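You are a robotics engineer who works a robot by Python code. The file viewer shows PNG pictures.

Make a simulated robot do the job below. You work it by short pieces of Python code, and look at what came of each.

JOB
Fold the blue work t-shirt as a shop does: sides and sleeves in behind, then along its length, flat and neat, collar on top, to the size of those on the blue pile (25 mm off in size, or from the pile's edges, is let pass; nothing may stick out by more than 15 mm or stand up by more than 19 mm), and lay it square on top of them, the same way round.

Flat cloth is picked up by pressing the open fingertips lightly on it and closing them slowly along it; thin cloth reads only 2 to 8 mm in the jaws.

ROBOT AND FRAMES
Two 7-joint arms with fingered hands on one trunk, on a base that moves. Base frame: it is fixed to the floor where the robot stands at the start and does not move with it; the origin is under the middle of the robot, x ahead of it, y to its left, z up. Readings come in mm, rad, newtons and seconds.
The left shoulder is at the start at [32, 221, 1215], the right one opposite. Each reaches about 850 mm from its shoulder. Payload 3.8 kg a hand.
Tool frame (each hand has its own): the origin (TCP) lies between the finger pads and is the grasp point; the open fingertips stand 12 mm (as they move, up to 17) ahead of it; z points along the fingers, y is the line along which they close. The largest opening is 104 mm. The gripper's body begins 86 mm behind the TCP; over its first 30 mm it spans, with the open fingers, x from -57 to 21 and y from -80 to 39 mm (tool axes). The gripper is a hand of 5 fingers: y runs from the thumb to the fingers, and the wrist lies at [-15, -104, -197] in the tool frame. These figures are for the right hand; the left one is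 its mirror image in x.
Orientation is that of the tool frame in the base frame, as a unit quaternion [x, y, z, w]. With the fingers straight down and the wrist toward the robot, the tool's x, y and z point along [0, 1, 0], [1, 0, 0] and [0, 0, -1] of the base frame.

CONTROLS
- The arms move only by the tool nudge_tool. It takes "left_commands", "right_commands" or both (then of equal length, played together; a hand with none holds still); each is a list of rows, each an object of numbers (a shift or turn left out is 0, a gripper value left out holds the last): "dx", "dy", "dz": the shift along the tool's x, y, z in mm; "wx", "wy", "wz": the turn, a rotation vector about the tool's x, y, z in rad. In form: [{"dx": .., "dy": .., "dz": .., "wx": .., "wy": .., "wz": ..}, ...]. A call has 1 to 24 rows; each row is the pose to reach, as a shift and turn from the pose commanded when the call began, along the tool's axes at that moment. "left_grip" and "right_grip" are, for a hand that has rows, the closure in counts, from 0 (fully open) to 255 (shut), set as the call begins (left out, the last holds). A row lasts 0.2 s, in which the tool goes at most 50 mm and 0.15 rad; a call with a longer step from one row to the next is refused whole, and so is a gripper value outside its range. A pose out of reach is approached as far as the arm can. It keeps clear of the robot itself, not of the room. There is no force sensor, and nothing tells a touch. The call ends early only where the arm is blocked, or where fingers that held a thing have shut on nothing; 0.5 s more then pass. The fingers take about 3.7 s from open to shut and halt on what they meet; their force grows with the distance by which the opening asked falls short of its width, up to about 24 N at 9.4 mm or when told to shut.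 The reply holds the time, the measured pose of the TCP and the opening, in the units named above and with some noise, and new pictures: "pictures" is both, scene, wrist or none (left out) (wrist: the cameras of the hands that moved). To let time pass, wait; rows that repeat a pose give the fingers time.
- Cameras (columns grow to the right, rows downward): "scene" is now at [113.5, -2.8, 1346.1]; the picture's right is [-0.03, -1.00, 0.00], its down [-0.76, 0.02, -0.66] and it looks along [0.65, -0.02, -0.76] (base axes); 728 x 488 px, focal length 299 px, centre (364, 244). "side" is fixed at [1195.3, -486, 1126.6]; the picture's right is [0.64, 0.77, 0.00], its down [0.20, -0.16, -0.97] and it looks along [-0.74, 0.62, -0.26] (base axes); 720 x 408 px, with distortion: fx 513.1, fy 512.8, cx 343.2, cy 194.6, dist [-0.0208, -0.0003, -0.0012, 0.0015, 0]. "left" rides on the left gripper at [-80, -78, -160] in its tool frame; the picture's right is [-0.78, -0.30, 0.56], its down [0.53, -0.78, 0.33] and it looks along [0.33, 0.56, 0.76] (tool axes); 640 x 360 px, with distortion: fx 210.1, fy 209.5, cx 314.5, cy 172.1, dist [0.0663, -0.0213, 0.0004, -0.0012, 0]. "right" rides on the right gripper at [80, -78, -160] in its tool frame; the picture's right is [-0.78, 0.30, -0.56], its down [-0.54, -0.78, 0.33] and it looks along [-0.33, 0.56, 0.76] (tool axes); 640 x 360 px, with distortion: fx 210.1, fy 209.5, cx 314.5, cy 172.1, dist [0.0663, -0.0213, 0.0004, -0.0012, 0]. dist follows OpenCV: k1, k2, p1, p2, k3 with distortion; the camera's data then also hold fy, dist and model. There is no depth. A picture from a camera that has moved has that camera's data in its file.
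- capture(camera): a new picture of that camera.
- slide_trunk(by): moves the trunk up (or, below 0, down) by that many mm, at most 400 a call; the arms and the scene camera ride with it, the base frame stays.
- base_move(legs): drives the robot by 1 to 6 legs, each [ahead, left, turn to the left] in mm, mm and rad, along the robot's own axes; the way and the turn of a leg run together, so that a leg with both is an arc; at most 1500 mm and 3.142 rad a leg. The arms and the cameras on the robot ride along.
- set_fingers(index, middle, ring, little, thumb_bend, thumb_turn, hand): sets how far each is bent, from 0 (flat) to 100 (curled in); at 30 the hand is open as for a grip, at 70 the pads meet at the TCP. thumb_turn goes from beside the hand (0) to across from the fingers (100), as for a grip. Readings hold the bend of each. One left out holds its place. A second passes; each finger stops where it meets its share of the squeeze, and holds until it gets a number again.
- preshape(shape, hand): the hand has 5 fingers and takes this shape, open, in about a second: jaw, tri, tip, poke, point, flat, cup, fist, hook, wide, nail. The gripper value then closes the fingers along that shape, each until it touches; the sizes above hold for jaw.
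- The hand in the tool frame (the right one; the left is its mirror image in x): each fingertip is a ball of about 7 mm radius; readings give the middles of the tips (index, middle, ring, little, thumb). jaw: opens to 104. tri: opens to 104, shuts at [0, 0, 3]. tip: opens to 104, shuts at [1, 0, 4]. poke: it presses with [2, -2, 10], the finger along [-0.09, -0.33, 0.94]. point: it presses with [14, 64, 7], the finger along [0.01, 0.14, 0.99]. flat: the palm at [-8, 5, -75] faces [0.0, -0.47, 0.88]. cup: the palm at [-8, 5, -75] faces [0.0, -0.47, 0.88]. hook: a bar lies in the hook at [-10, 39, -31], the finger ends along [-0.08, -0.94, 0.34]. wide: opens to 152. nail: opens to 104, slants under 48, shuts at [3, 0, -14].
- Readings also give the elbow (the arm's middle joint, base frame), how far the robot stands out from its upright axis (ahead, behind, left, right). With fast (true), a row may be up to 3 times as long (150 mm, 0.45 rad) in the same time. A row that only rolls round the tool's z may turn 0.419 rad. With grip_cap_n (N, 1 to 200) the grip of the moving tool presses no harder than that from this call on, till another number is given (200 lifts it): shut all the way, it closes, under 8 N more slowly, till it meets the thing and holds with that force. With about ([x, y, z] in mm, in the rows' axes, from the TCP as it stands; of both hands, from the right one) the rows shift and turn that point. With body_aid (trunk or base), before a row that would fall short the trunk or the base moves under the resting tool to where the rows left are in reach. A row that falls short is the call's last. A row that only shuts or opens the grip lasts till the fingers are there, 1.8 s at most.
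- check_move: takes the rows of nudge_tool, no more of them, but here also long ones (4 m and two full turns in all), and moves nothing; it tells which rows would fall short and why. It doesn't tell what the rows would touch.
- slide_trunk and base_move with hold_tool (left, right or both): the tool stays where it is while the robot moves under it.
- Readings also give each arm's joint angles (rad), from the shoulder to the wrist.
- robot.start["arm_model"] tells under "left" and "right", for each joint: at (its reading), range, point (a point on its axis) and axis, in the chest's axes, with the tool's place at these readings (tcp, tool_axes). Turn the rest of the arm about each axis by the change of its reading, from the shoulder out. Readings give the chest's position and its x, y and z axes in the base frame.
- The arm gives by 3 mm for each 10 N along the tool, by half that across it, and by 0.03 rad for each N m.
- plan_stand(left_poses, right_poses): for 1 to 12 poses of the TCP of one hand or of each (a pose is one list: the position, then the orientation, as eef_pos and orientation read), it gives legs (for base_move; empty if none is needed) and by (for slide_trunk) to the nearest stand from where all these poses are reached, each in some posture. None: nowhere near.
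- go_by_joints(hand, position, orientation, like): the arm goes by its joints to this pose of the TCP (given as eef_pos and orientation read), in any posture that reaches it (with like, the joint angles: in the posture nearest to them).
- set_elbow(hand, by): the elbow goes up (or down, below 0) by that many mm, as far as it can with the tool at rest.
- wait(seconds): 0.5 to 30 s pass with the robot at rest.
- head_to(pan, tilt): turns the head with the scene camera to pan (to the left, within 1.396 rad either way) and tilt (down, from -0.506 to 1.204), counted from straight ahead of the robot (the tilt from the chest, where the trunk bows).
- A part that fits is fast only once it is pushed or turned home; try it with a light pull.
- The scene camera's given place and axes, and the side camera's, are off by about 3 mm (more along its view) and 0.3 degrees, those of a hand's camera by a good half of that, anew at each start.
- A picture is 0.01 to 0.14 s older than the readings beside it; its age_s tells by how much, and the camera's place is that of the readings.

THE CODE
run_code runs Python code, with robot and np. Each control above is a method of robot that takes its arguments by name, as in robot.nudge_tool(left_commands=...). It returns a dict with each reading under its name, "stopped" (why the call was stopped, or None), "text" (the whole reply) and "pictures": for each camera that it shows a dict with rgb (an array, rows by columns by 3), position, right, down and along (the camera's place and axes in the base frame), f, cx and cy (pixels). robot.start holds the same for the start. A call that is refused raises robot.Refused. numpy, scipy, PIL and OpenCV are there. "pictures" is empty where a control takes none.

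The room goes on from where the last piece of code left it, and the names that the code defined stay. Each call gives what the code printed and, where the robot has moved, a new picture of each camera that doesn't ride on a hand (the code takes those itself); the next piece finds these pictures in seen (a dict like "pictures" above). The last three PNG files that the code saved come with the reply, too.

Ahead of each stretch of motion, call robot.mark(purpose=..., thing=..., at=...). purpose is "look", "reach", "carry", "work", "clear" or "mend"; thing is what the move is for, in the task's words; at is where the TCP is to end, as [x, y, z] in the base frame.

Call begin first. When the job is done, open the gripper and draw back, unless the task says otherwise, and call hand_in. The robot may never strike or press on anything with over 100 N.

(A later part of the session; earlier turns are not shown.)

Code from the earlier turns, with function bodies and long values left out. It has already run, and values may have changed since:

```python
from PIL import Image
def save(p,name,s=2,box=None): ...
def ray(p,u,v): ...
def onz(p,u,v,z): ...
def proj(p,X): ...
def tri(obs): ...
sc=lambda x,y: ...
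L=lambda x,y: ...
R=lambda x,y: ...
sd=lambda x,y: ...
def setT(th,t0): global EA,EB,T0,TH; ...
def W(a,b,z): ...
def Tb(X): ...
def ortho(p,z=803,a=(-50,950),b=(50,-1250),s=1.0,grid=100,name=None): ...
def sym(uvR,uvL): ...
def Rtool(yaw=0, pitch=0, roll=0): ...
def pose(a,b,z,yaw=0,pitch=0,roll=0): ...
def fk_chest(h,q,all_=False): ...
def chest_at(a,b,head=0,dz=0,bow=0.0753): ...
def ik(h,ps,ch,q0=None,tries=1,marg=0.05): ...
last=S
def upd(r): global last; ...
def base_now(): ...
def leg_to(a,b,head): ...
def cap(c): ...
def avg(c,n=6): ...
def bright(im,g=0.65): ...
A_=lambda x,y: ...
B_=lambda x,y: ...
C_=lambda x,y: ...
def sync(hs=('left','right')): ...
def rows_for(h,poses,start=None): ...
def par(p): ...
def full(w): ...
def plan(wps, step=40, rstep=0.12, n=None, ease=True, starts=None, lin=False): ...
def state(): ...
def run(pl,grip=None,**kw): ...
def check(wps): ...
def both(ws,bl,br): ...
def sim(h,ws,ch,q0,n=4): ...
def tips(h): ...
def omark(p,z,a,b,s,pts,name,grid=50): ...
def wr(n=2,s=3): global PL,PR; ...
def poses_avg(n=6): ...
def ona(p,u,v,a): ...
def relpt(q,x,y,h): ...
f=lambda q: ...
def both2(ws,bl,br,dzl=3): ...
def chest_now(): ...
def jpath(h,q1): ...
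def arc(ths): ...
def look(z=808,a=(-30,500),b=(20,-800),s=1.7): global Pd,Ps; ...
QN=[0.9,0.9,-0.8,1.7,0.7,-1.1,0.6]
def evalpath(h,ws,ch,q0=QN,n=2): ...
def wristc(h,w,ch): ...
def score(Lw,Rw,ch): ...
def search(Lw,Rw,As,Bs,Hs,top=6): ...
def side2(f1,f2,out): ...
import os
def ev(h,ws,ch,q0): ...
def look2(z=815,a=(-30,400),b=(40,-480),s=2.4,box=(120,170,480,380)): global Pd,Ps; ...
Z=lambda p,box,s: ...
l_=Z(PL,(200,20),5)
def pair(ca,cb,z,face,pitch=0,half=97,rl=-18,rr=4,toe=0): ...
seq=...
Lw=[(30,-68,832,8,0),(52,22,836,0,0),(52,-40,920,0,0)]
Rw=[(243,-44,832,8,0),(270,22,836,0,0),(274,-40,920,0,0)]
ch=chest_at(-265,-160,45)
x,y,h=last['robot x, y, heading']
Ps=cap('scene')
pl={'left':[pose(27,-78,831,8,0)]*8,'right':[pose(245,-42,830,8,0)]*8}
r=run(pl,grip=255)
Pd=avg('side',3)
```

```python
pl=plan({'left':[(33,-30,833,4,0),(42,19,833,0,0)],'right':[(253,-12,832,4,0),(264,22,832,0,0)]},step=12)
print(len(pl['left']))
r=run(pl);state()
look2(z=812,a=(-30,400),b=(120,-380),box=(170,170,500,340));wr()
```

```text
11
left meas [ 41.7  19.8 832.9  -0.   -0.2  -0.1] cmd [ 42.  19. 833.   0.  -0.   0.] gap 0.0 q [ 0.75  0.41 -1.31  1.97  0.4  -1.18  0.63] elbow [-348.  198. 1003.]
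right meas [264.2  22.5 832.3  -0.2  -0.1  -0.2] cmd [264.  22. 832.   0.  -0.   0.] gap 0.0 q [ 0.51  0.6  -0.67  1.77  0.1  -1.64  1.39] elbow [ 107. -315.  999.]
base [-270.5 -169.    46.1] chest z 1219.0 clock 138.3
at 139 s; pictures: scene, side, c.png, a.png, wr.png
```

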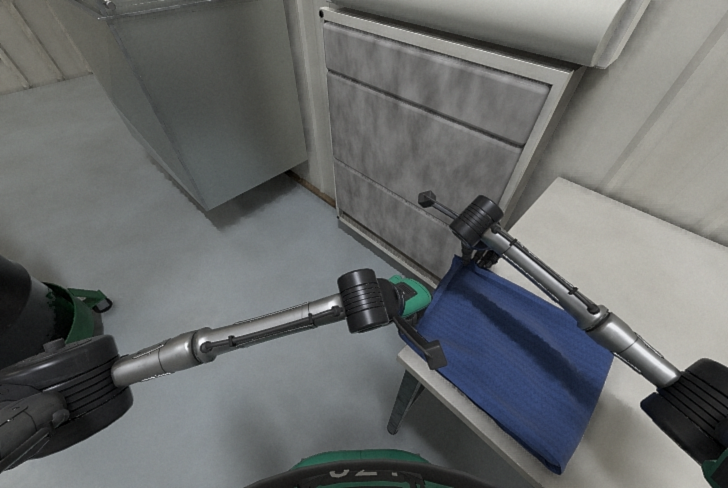

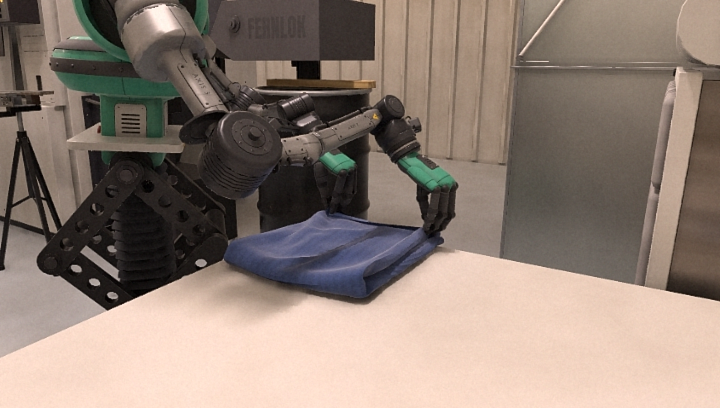

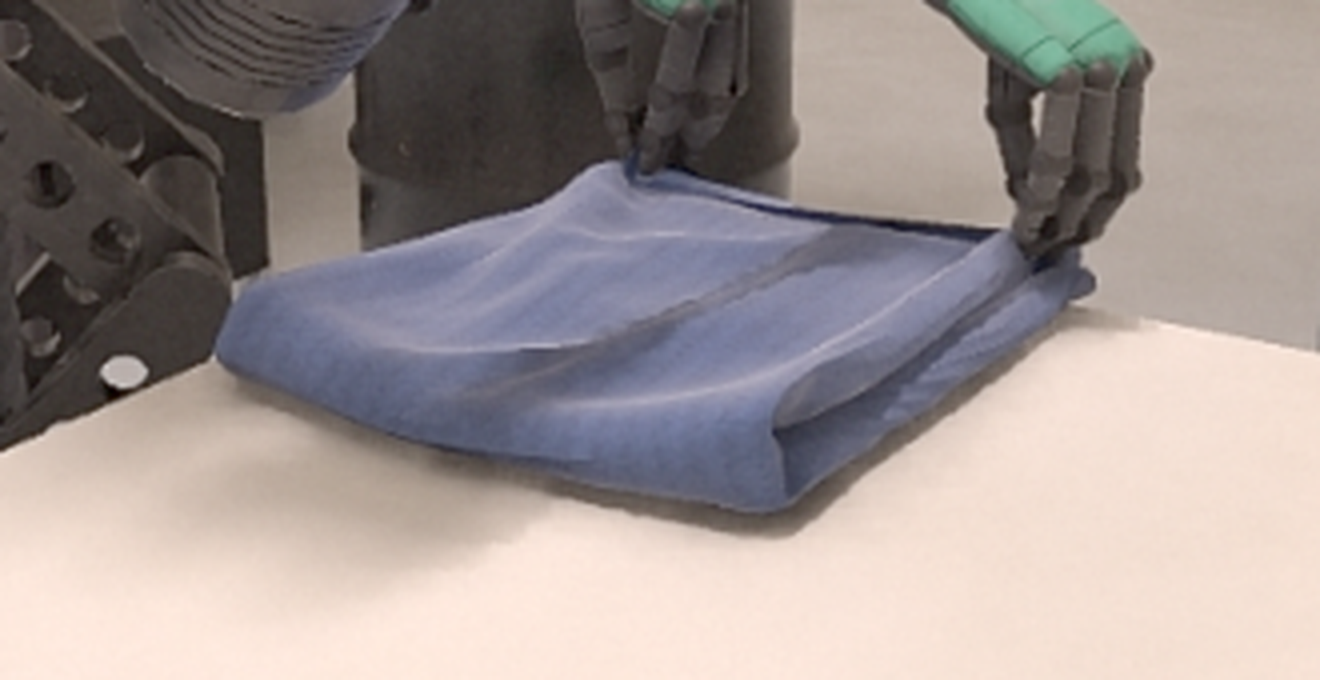

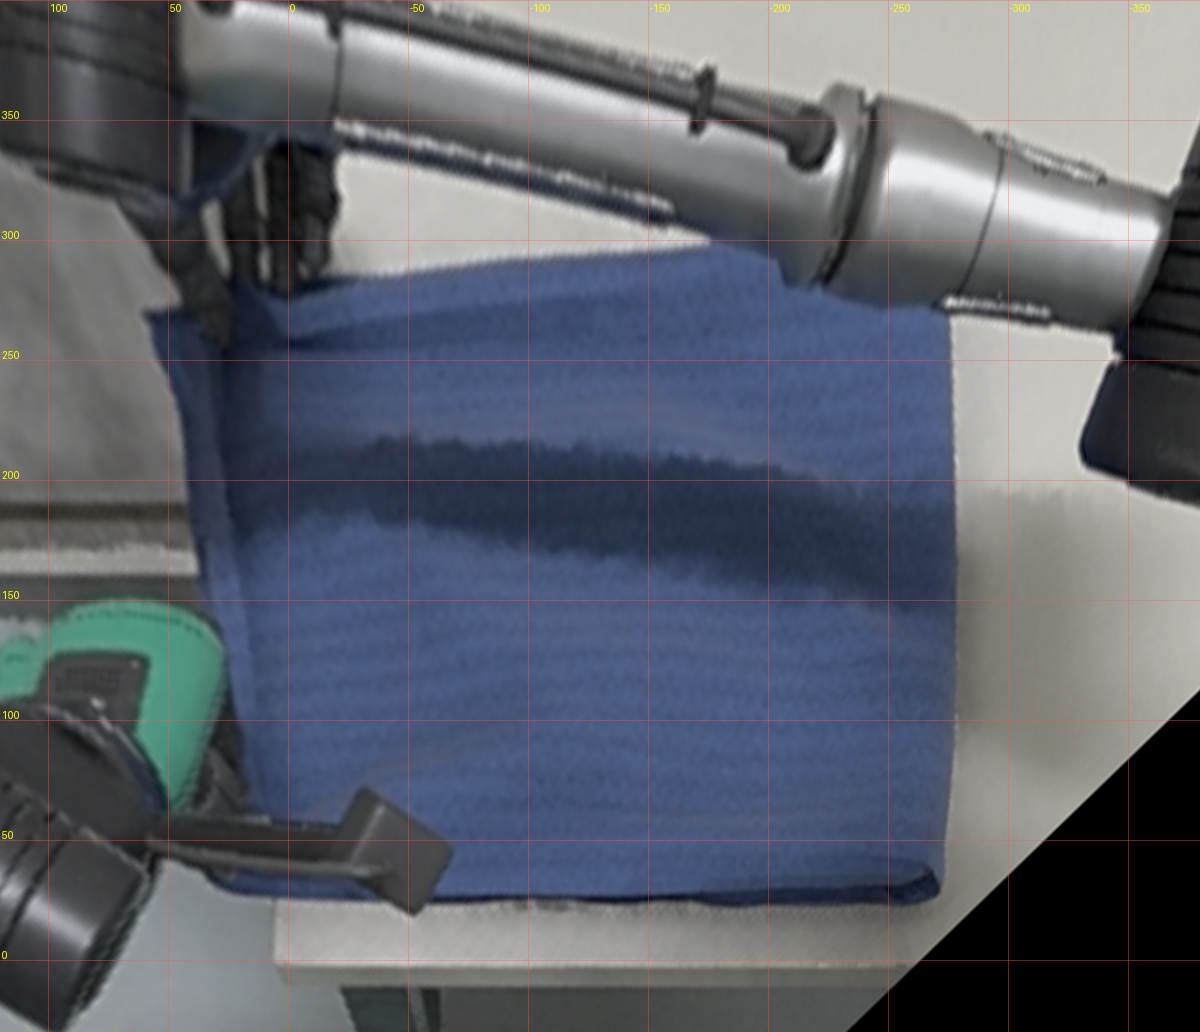

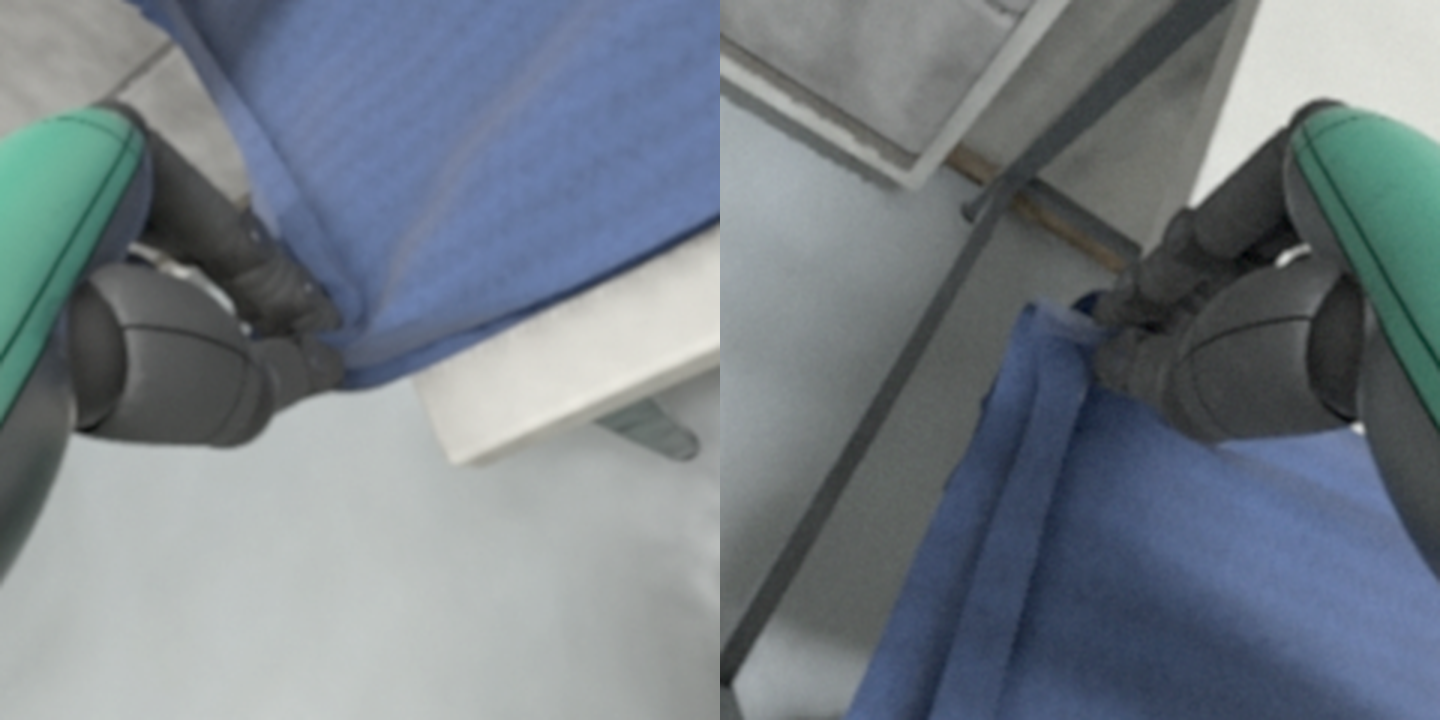

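```python
pl=plan({'left':[(41,8,858,0,0),(39,-45,910,0,0)],'right':[(266,11,857,0,0),(270,-42,909,0,0)]},step=16)
print(len(pl['left']))
r=run(pl);state()
look2(z=806,a=(-30,400),b=(120,-380),box=(170,130,500,340))
PL=avg('left',3);PR=avg('right',3)
a=Image.fromarray(bright(PL['rgb'],.7)).crop((180,30,500,330)).resize((720,675),Image.LANCZOS)
b=Image.fromarray(bright(PR['rgb'],.7)).crop((110,60,430,360)).resize((720,675),Image.LANCZOS)
im=Image.new('RGB',(1440,675));im.paste(a,(0,0));im.paste(b,(720,0));im.save('wr.png')
```

```text
9
left meas [ 38.5 -43.9 910.   -0.   -0.2   0. ] cmd [ 39. -45. 910.   0.  -0.   0.] gap 0.0 q [ 0.8   0.24 -1.3   2.1   0.39 -1.48  0.73] elbow [-300.  178. 1005.]
right meas [269.7 -41.2 909.3  -0.   -0.   -0.2] cmd [270. -42. 909.   0.  -0.   0.] gap 0.0 q [ 0.43  0.82 -0.49  2.06  0.27 -1.78  1.35] elbow [ 125. -373. 1028.]
base [-270.5 -169.    46.1] chest z 1218.6 clock 141.5
at 142 s; pictures: scene, side, c.png, a.png, wr.png
```

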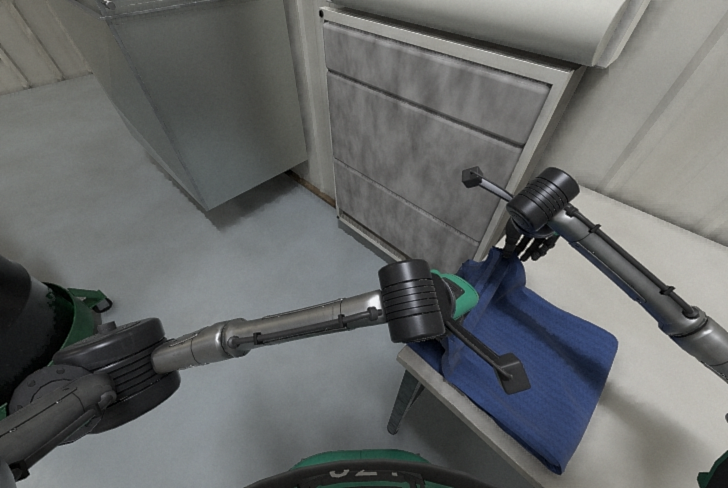

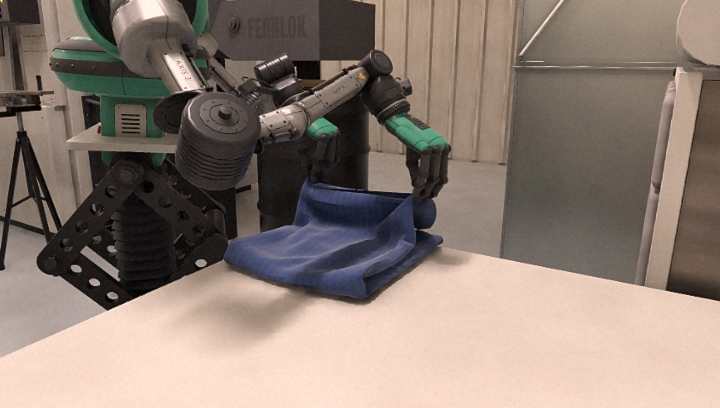

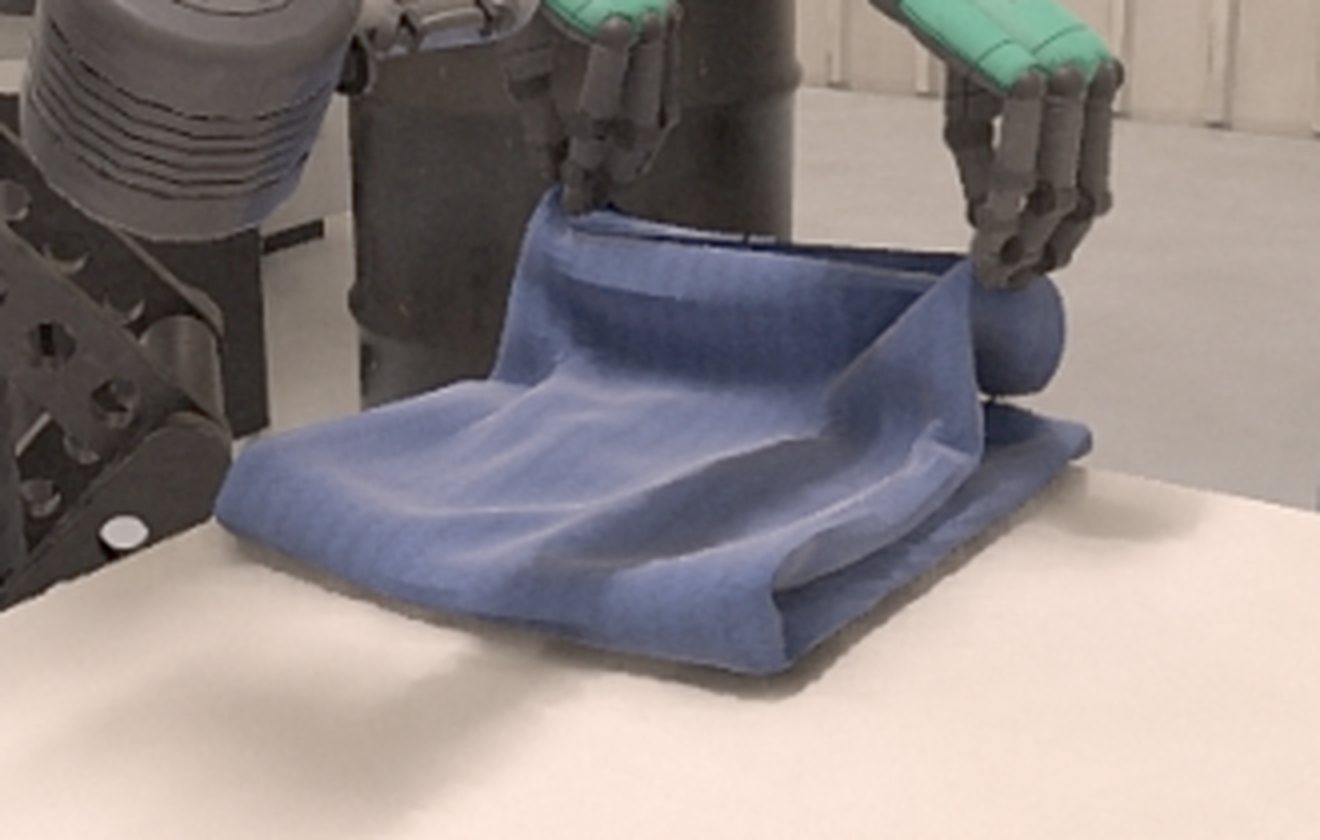

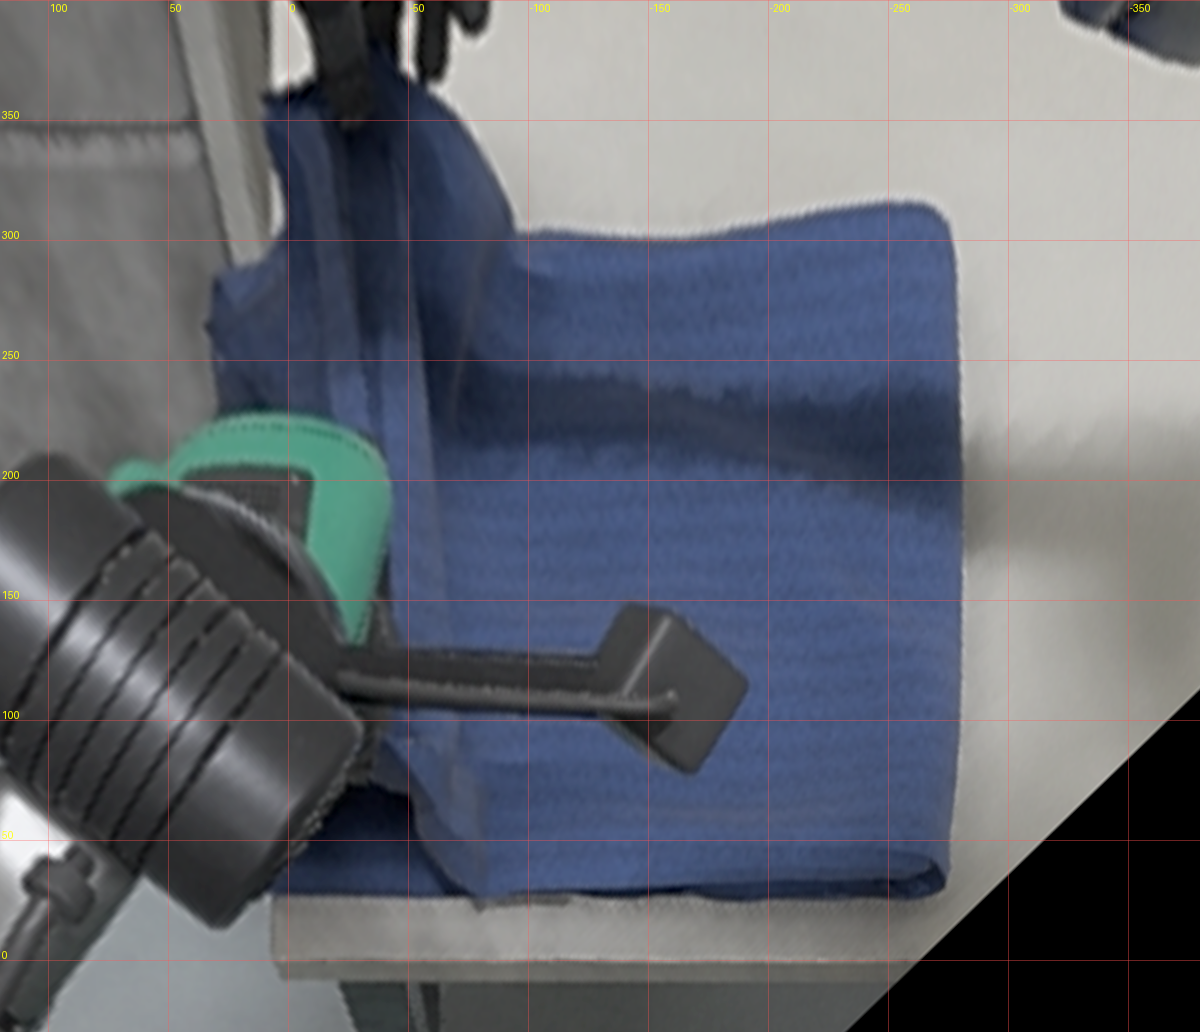

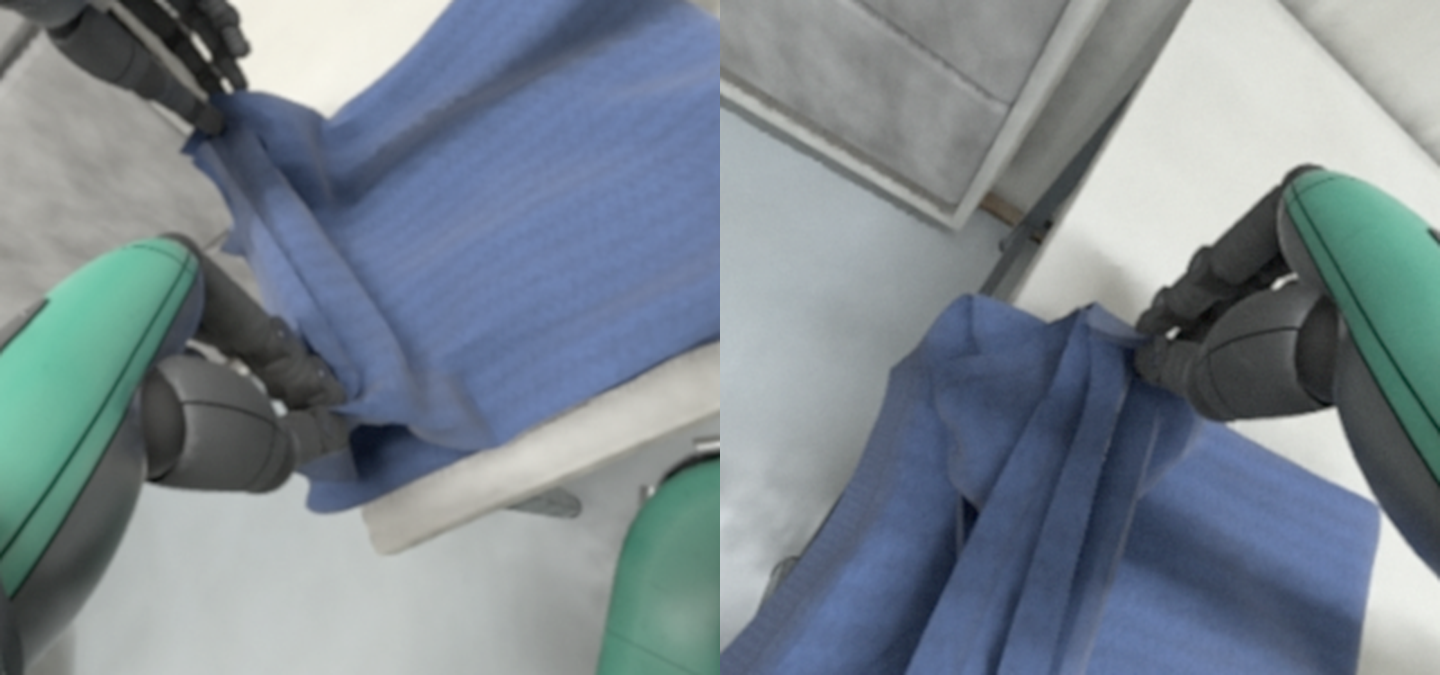

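```python
Lw=[(39,-88,930,0,0),(39,-42,878,0,0),(40,0,842,0,0),(40,-3,834,0,0)]
Rw=[(270,-90,929,0,0),(270,-46,877,0,0),(270,-4,841,0,0),(270,-7,833,0,0)]
check({'left':Lw,'right':Rw})
r_=Z(PR,(110,60),2.25);l_=Z(PL,(180,30),2.25)
def so(a,b,z=806):
    u,v=proj(Ps,W(a,b,z))[0];return (Ps,u,v)
for k,o in {'far shoulder':[r_(248,295),so(284,29)],'far neck':[r_(172,372),so(264,34)]}.items():
    X,e=tri(o);print(k,Tb(X).round(1),e)
print('table edge by right cam',Tb(onz(*r_(293,295),805)).round(1),Tb(onz(*r_(450,30),805)).round(1))
print('table corner by left cam',Tb(onz(*l_(380,548),806)).round(1),Tb(onz(*l_(363,508),806)).round(1),'near shoulder',Tb(onz(*l_(308,505),810)).round(1))
```

```text
every row is in reach
left fingertips at the last pose, as now bent (base frame): [[412.0, 127.0, 830.0], [407.0, 139.0, 828.0], [399.0, 158.0, 834.0], [396.0, 173.0, 846.0], [399.0, 129.0, 830.0]]
right fingertips at the last pose, as now bent (base frame): [[628.0, 207.0, 829.0], [634.0, 190.0, 828.0], [636.0, 173.0, 833.0], [642.0, 160.0, 845.0], [618.0, 197.0, 829.0]]
far shoulder [282.8  28.5 807.6] [array([-0.2, -0. ]), array([ 0.1, -0. ])]
far neck [231.8  31.4 841.7] [array([7.9, 0.6]), array([-2.9, -0.9])]
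table edge by right cam [295.6   8.6 805. ] [582.2   8.3 805. ]
table corner by left cam [ -0.7  -2.3 806. ] [ 21.3  -1.  806. ] near shoulder [ 36.  31. 810.]
at 142 s; pictures: scene, side
```

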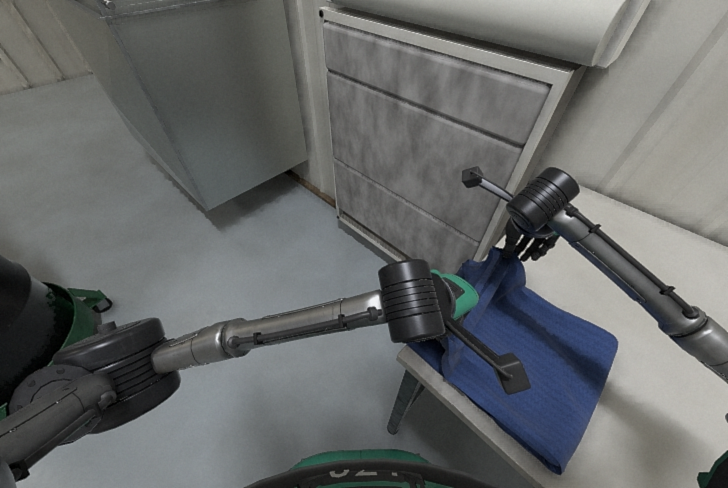

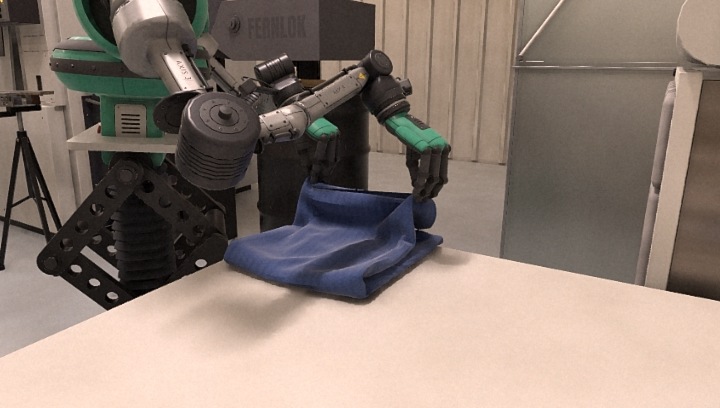

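```python
Lw=[(39,-90,930,0,0),(39,-46,878,0,0),(40,-6,843,0,0),(40,-8,835,0,0)]
Rw=[(270,-90,929,0,0),(270,-47,877,0,0),(270,-7,842,0,0),(270,-9,834,0,0)]
pl=plan({'left':Lw,'right':Rw},step=16);print(len(pl['left']))
r=run(pl)
pl={'left':[pose(40,-8,z) for z in (835,835,836,838,844,858,876)],'right':[pose(270,-9,z) for z in (834,834,835,837,843,857,875)]}
r=run(pl,grip=175);state()
look2(z=815,a=(-30,400),b=(120,-380),box=(170,130,500,340))
def wr2():
    global PL,PR
    PL=avg('left',3);PR=avg('right',3)
    a=Image.fromarray(bright(PL['rgb'],.7)).crop((180,30,500,330)).resize((720,675),Image.LANCZOS)
    b=Image.fromarray(bright(PR['rgb'],.7)).crop((110,60,430,360)).resize((720,675),Image.LANCZOS)
    im=Image.new('RGB',(1440,675));im.paste(a,(0,0));im.paste(b,(720,0));im.save('wr.png')
wr2()
```

```text
14
left meas [ 40.2  -7.6 875.7  -0.2  -0.2  -0.1] cmd [ 40.  -8. 876.   0.  -0.   0.] gap 32.8 q [ 0.8   0.35 -1.31  2.06  0.42 -1.33  0.68] elbow [-326.  195. 1008.]
right meas [270.1  -8.1 874.5  -0.   -0.   -0.2] cmd [270.  -9. 875.   0.  -0.   0.] gap 34.7 q [ 0.48  0.7  -0.58  1.92  0.17 -1.72  1.35] elbow [ 117. -343. 1011.]
base [-270.5 -169.    46.1] chest z 1218.8 clock 148.6
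at 149 s; pictures: scene, side, c.png, a.png, wr.png
```

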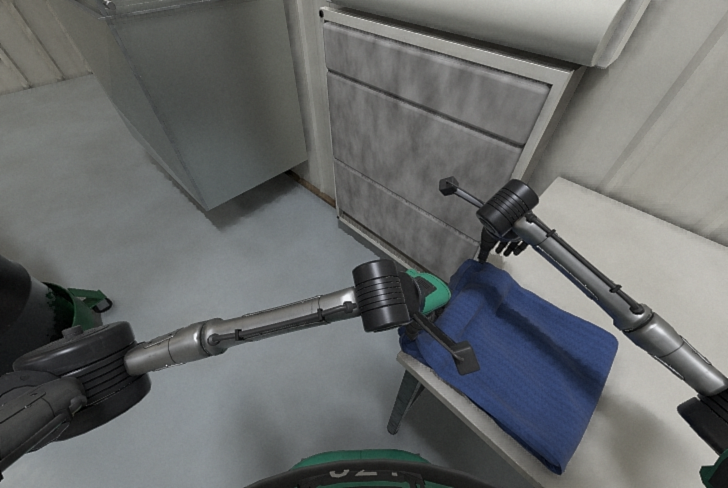

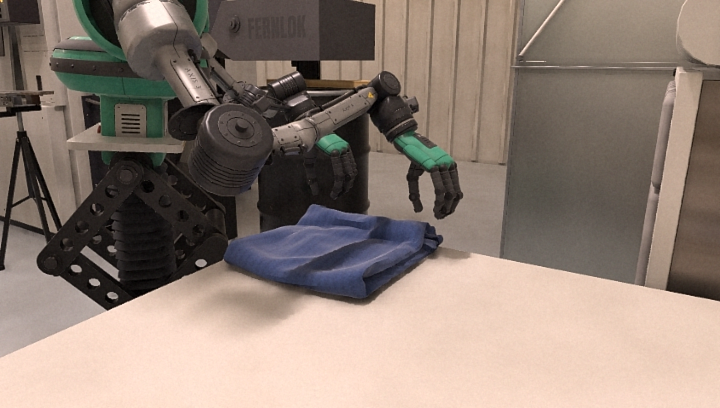

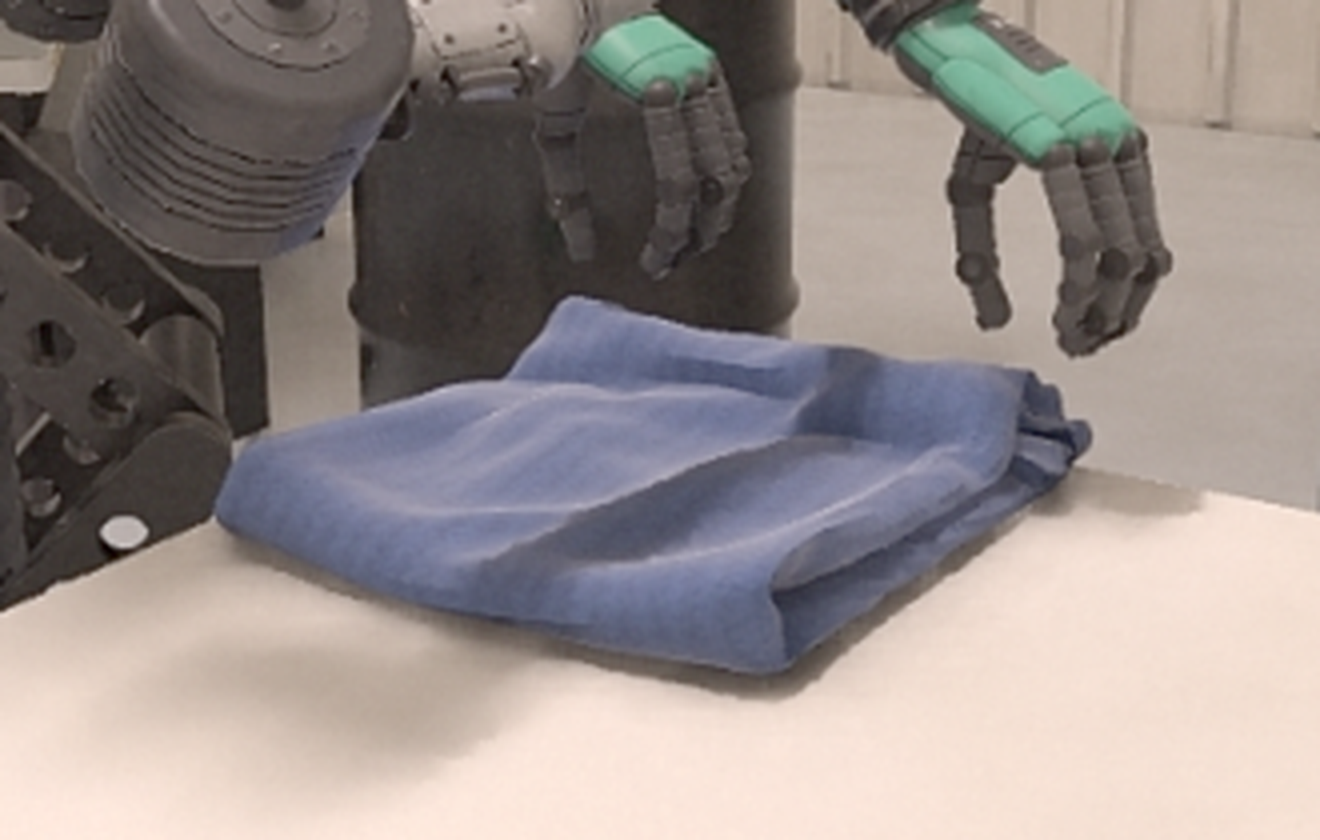

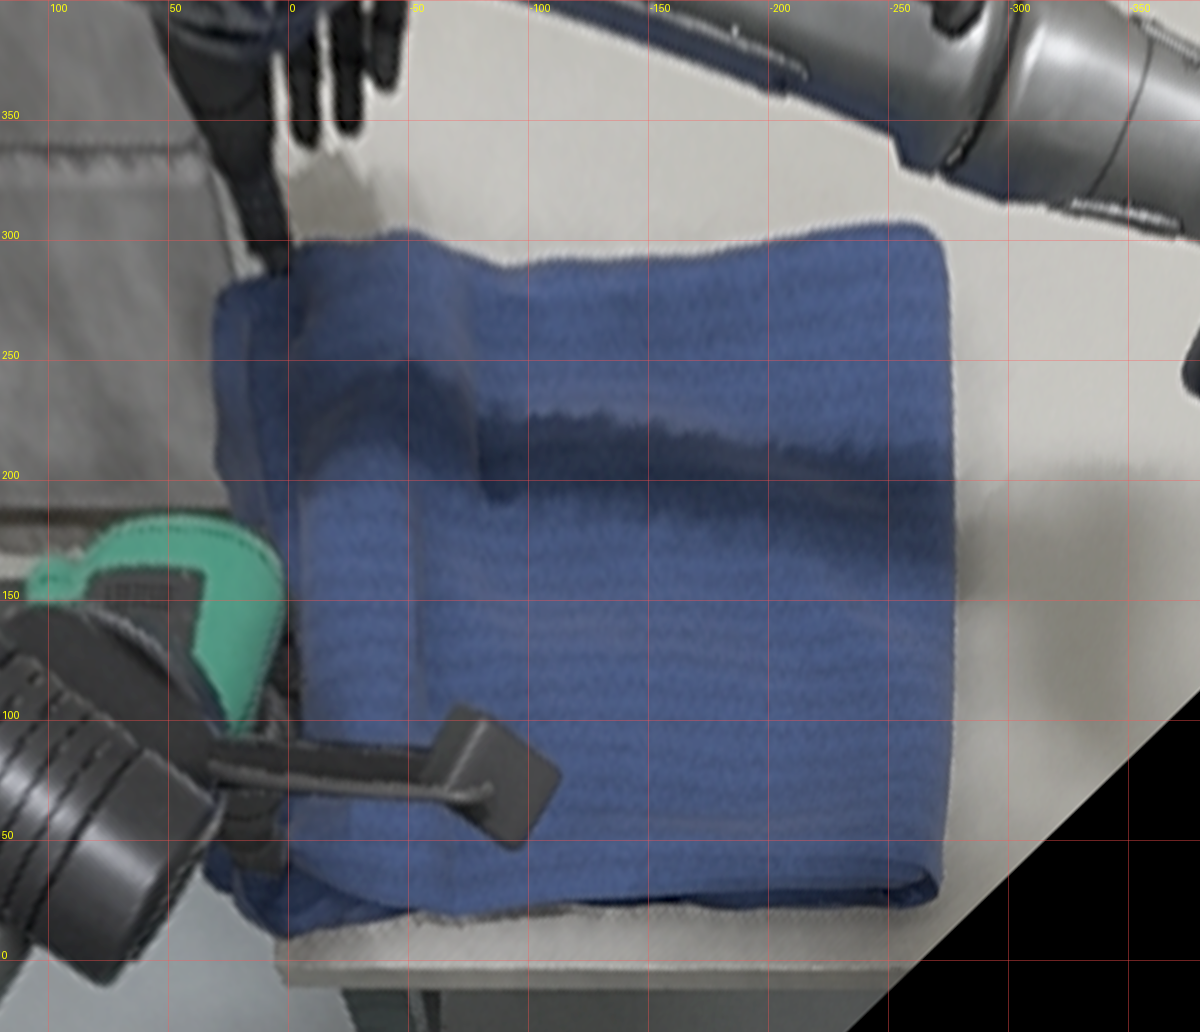

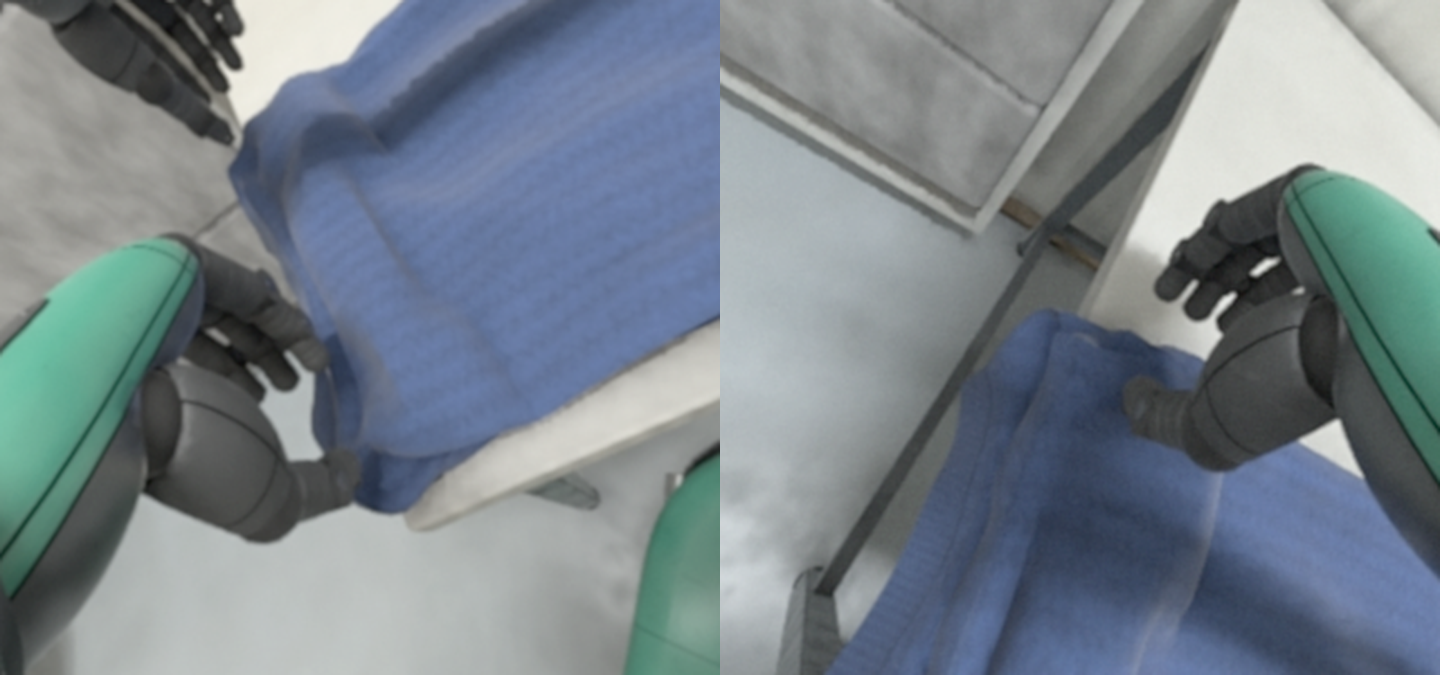

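```python
PL=avg('left',8);PR=avg('right',8);Pd=avg('side',8)
save(bright(PL['rgb'],.55),'l.png',5,(260,50,450,280))
save(bright(PR['rgb'],.55),'r.png',5,(130,170,380,360))
save(bright(Pd['rgb'],.55),'c.png',9,(295,195,455,280))
```

```text
at 149 s; pictures: l.png, r.png, c.png
```

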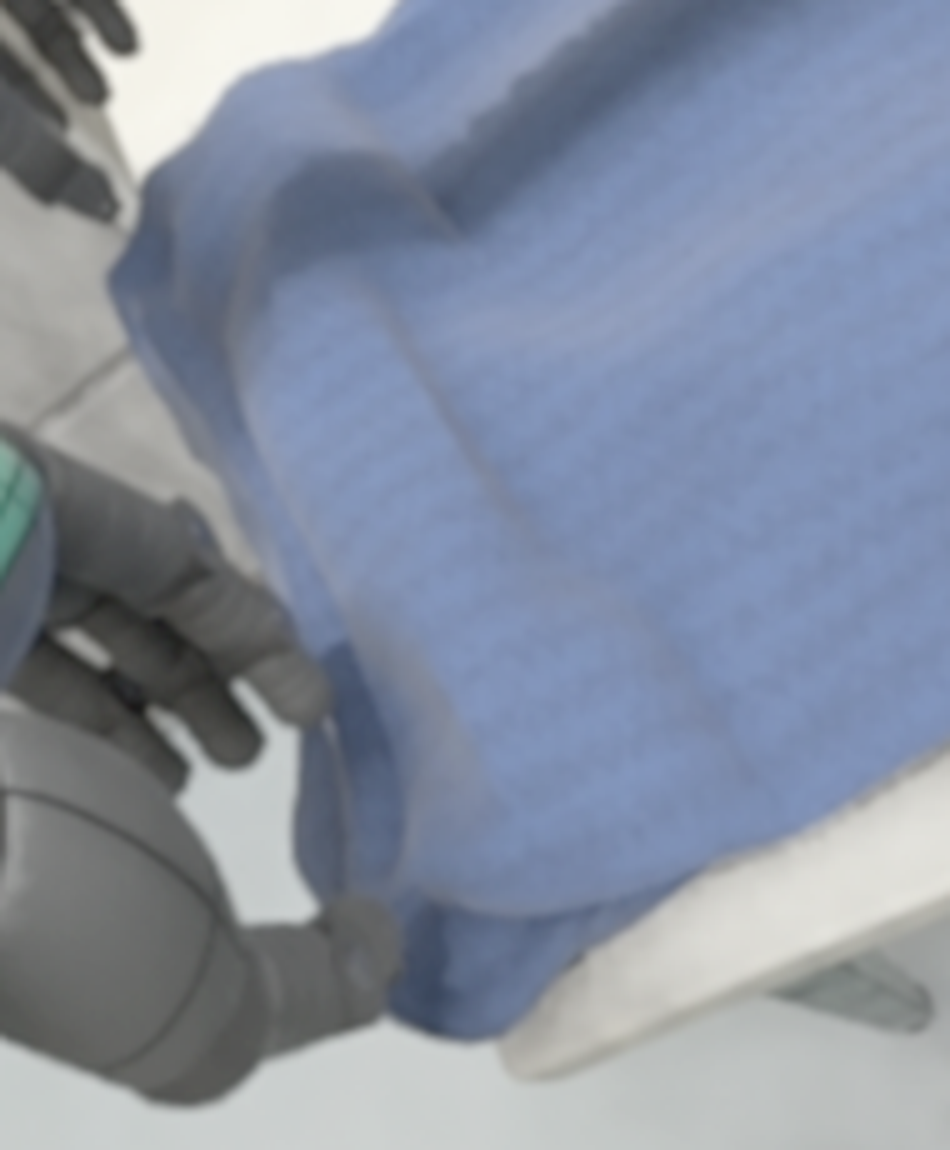

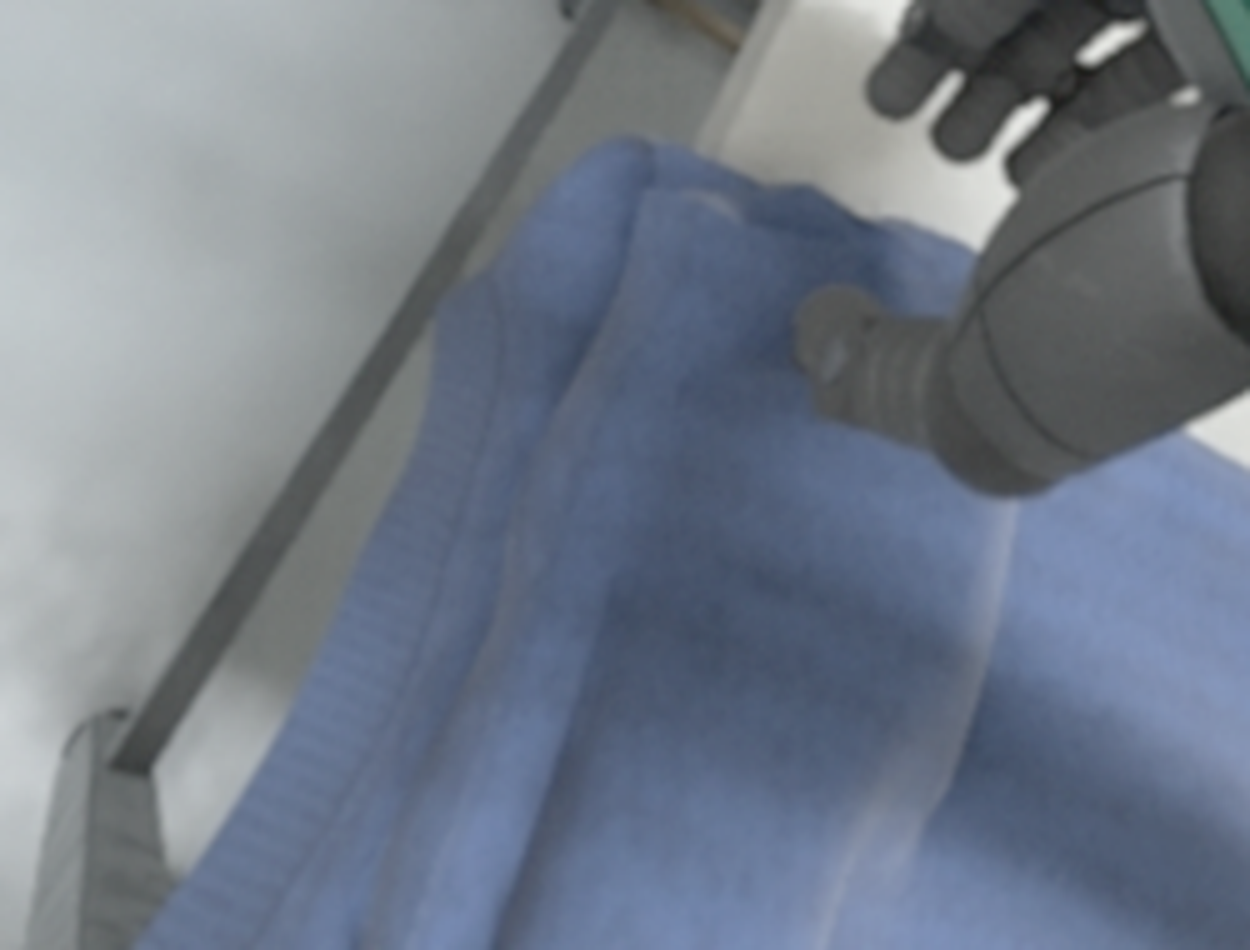

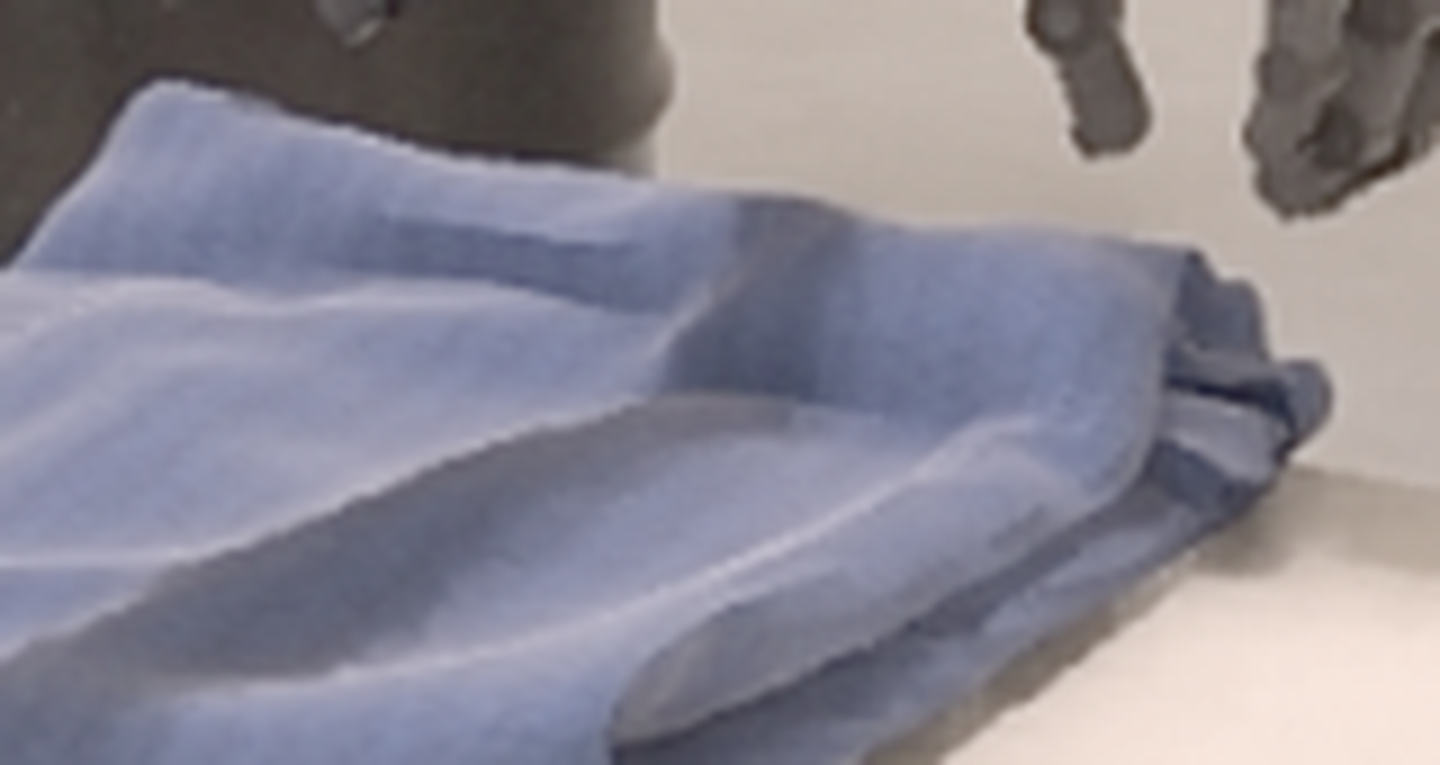

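```python
l_=Z(PL,(260,50),5);r_=Z(PR,(130,170),5);d_=Z(Pd,(295,195),9)
Ps=avg('scene',6)
for k,o in {'near hump top':[l_(400,880),d_(165,85)],'far hump top':[r_(720,205),d_(1190,250),l_(150,180)],'far tuck':[r_(800,190),d_(1250,490)]}.items():
    X,e=tri(o);print(k,Tb(X).round(1),e)
omark(PL,838,(-30,170),(70,-130),3.4,tips('left'),'l.png',grid=20)
omark(PR,838,(140,340),(70,-130),3.4,tips('right'),'r.png',grid=20)
side2('l.png','r.png','lr.png');os.remove('l.png');os.remove('r.png')
omark(Ps,835,(-30,340),(70,-130),3,[],'a.png',grid=20)
```

```text
near hump top [ 23.7 -17.1 848. ] [array([9.2, 3.6]), array([ 3.9, -2.3])]
far hump top [266.5  -4.9 841.7] [array([14.5,  9.1]), array([4.8, 0.4]), array([-3.7,  9. ])]
far tuck [287.5 -19.7 802.1] [array([-0.5,  7.2]), array([ 4.9, -0.9])]
at 149 s; pictures: lr.png, a.png
```

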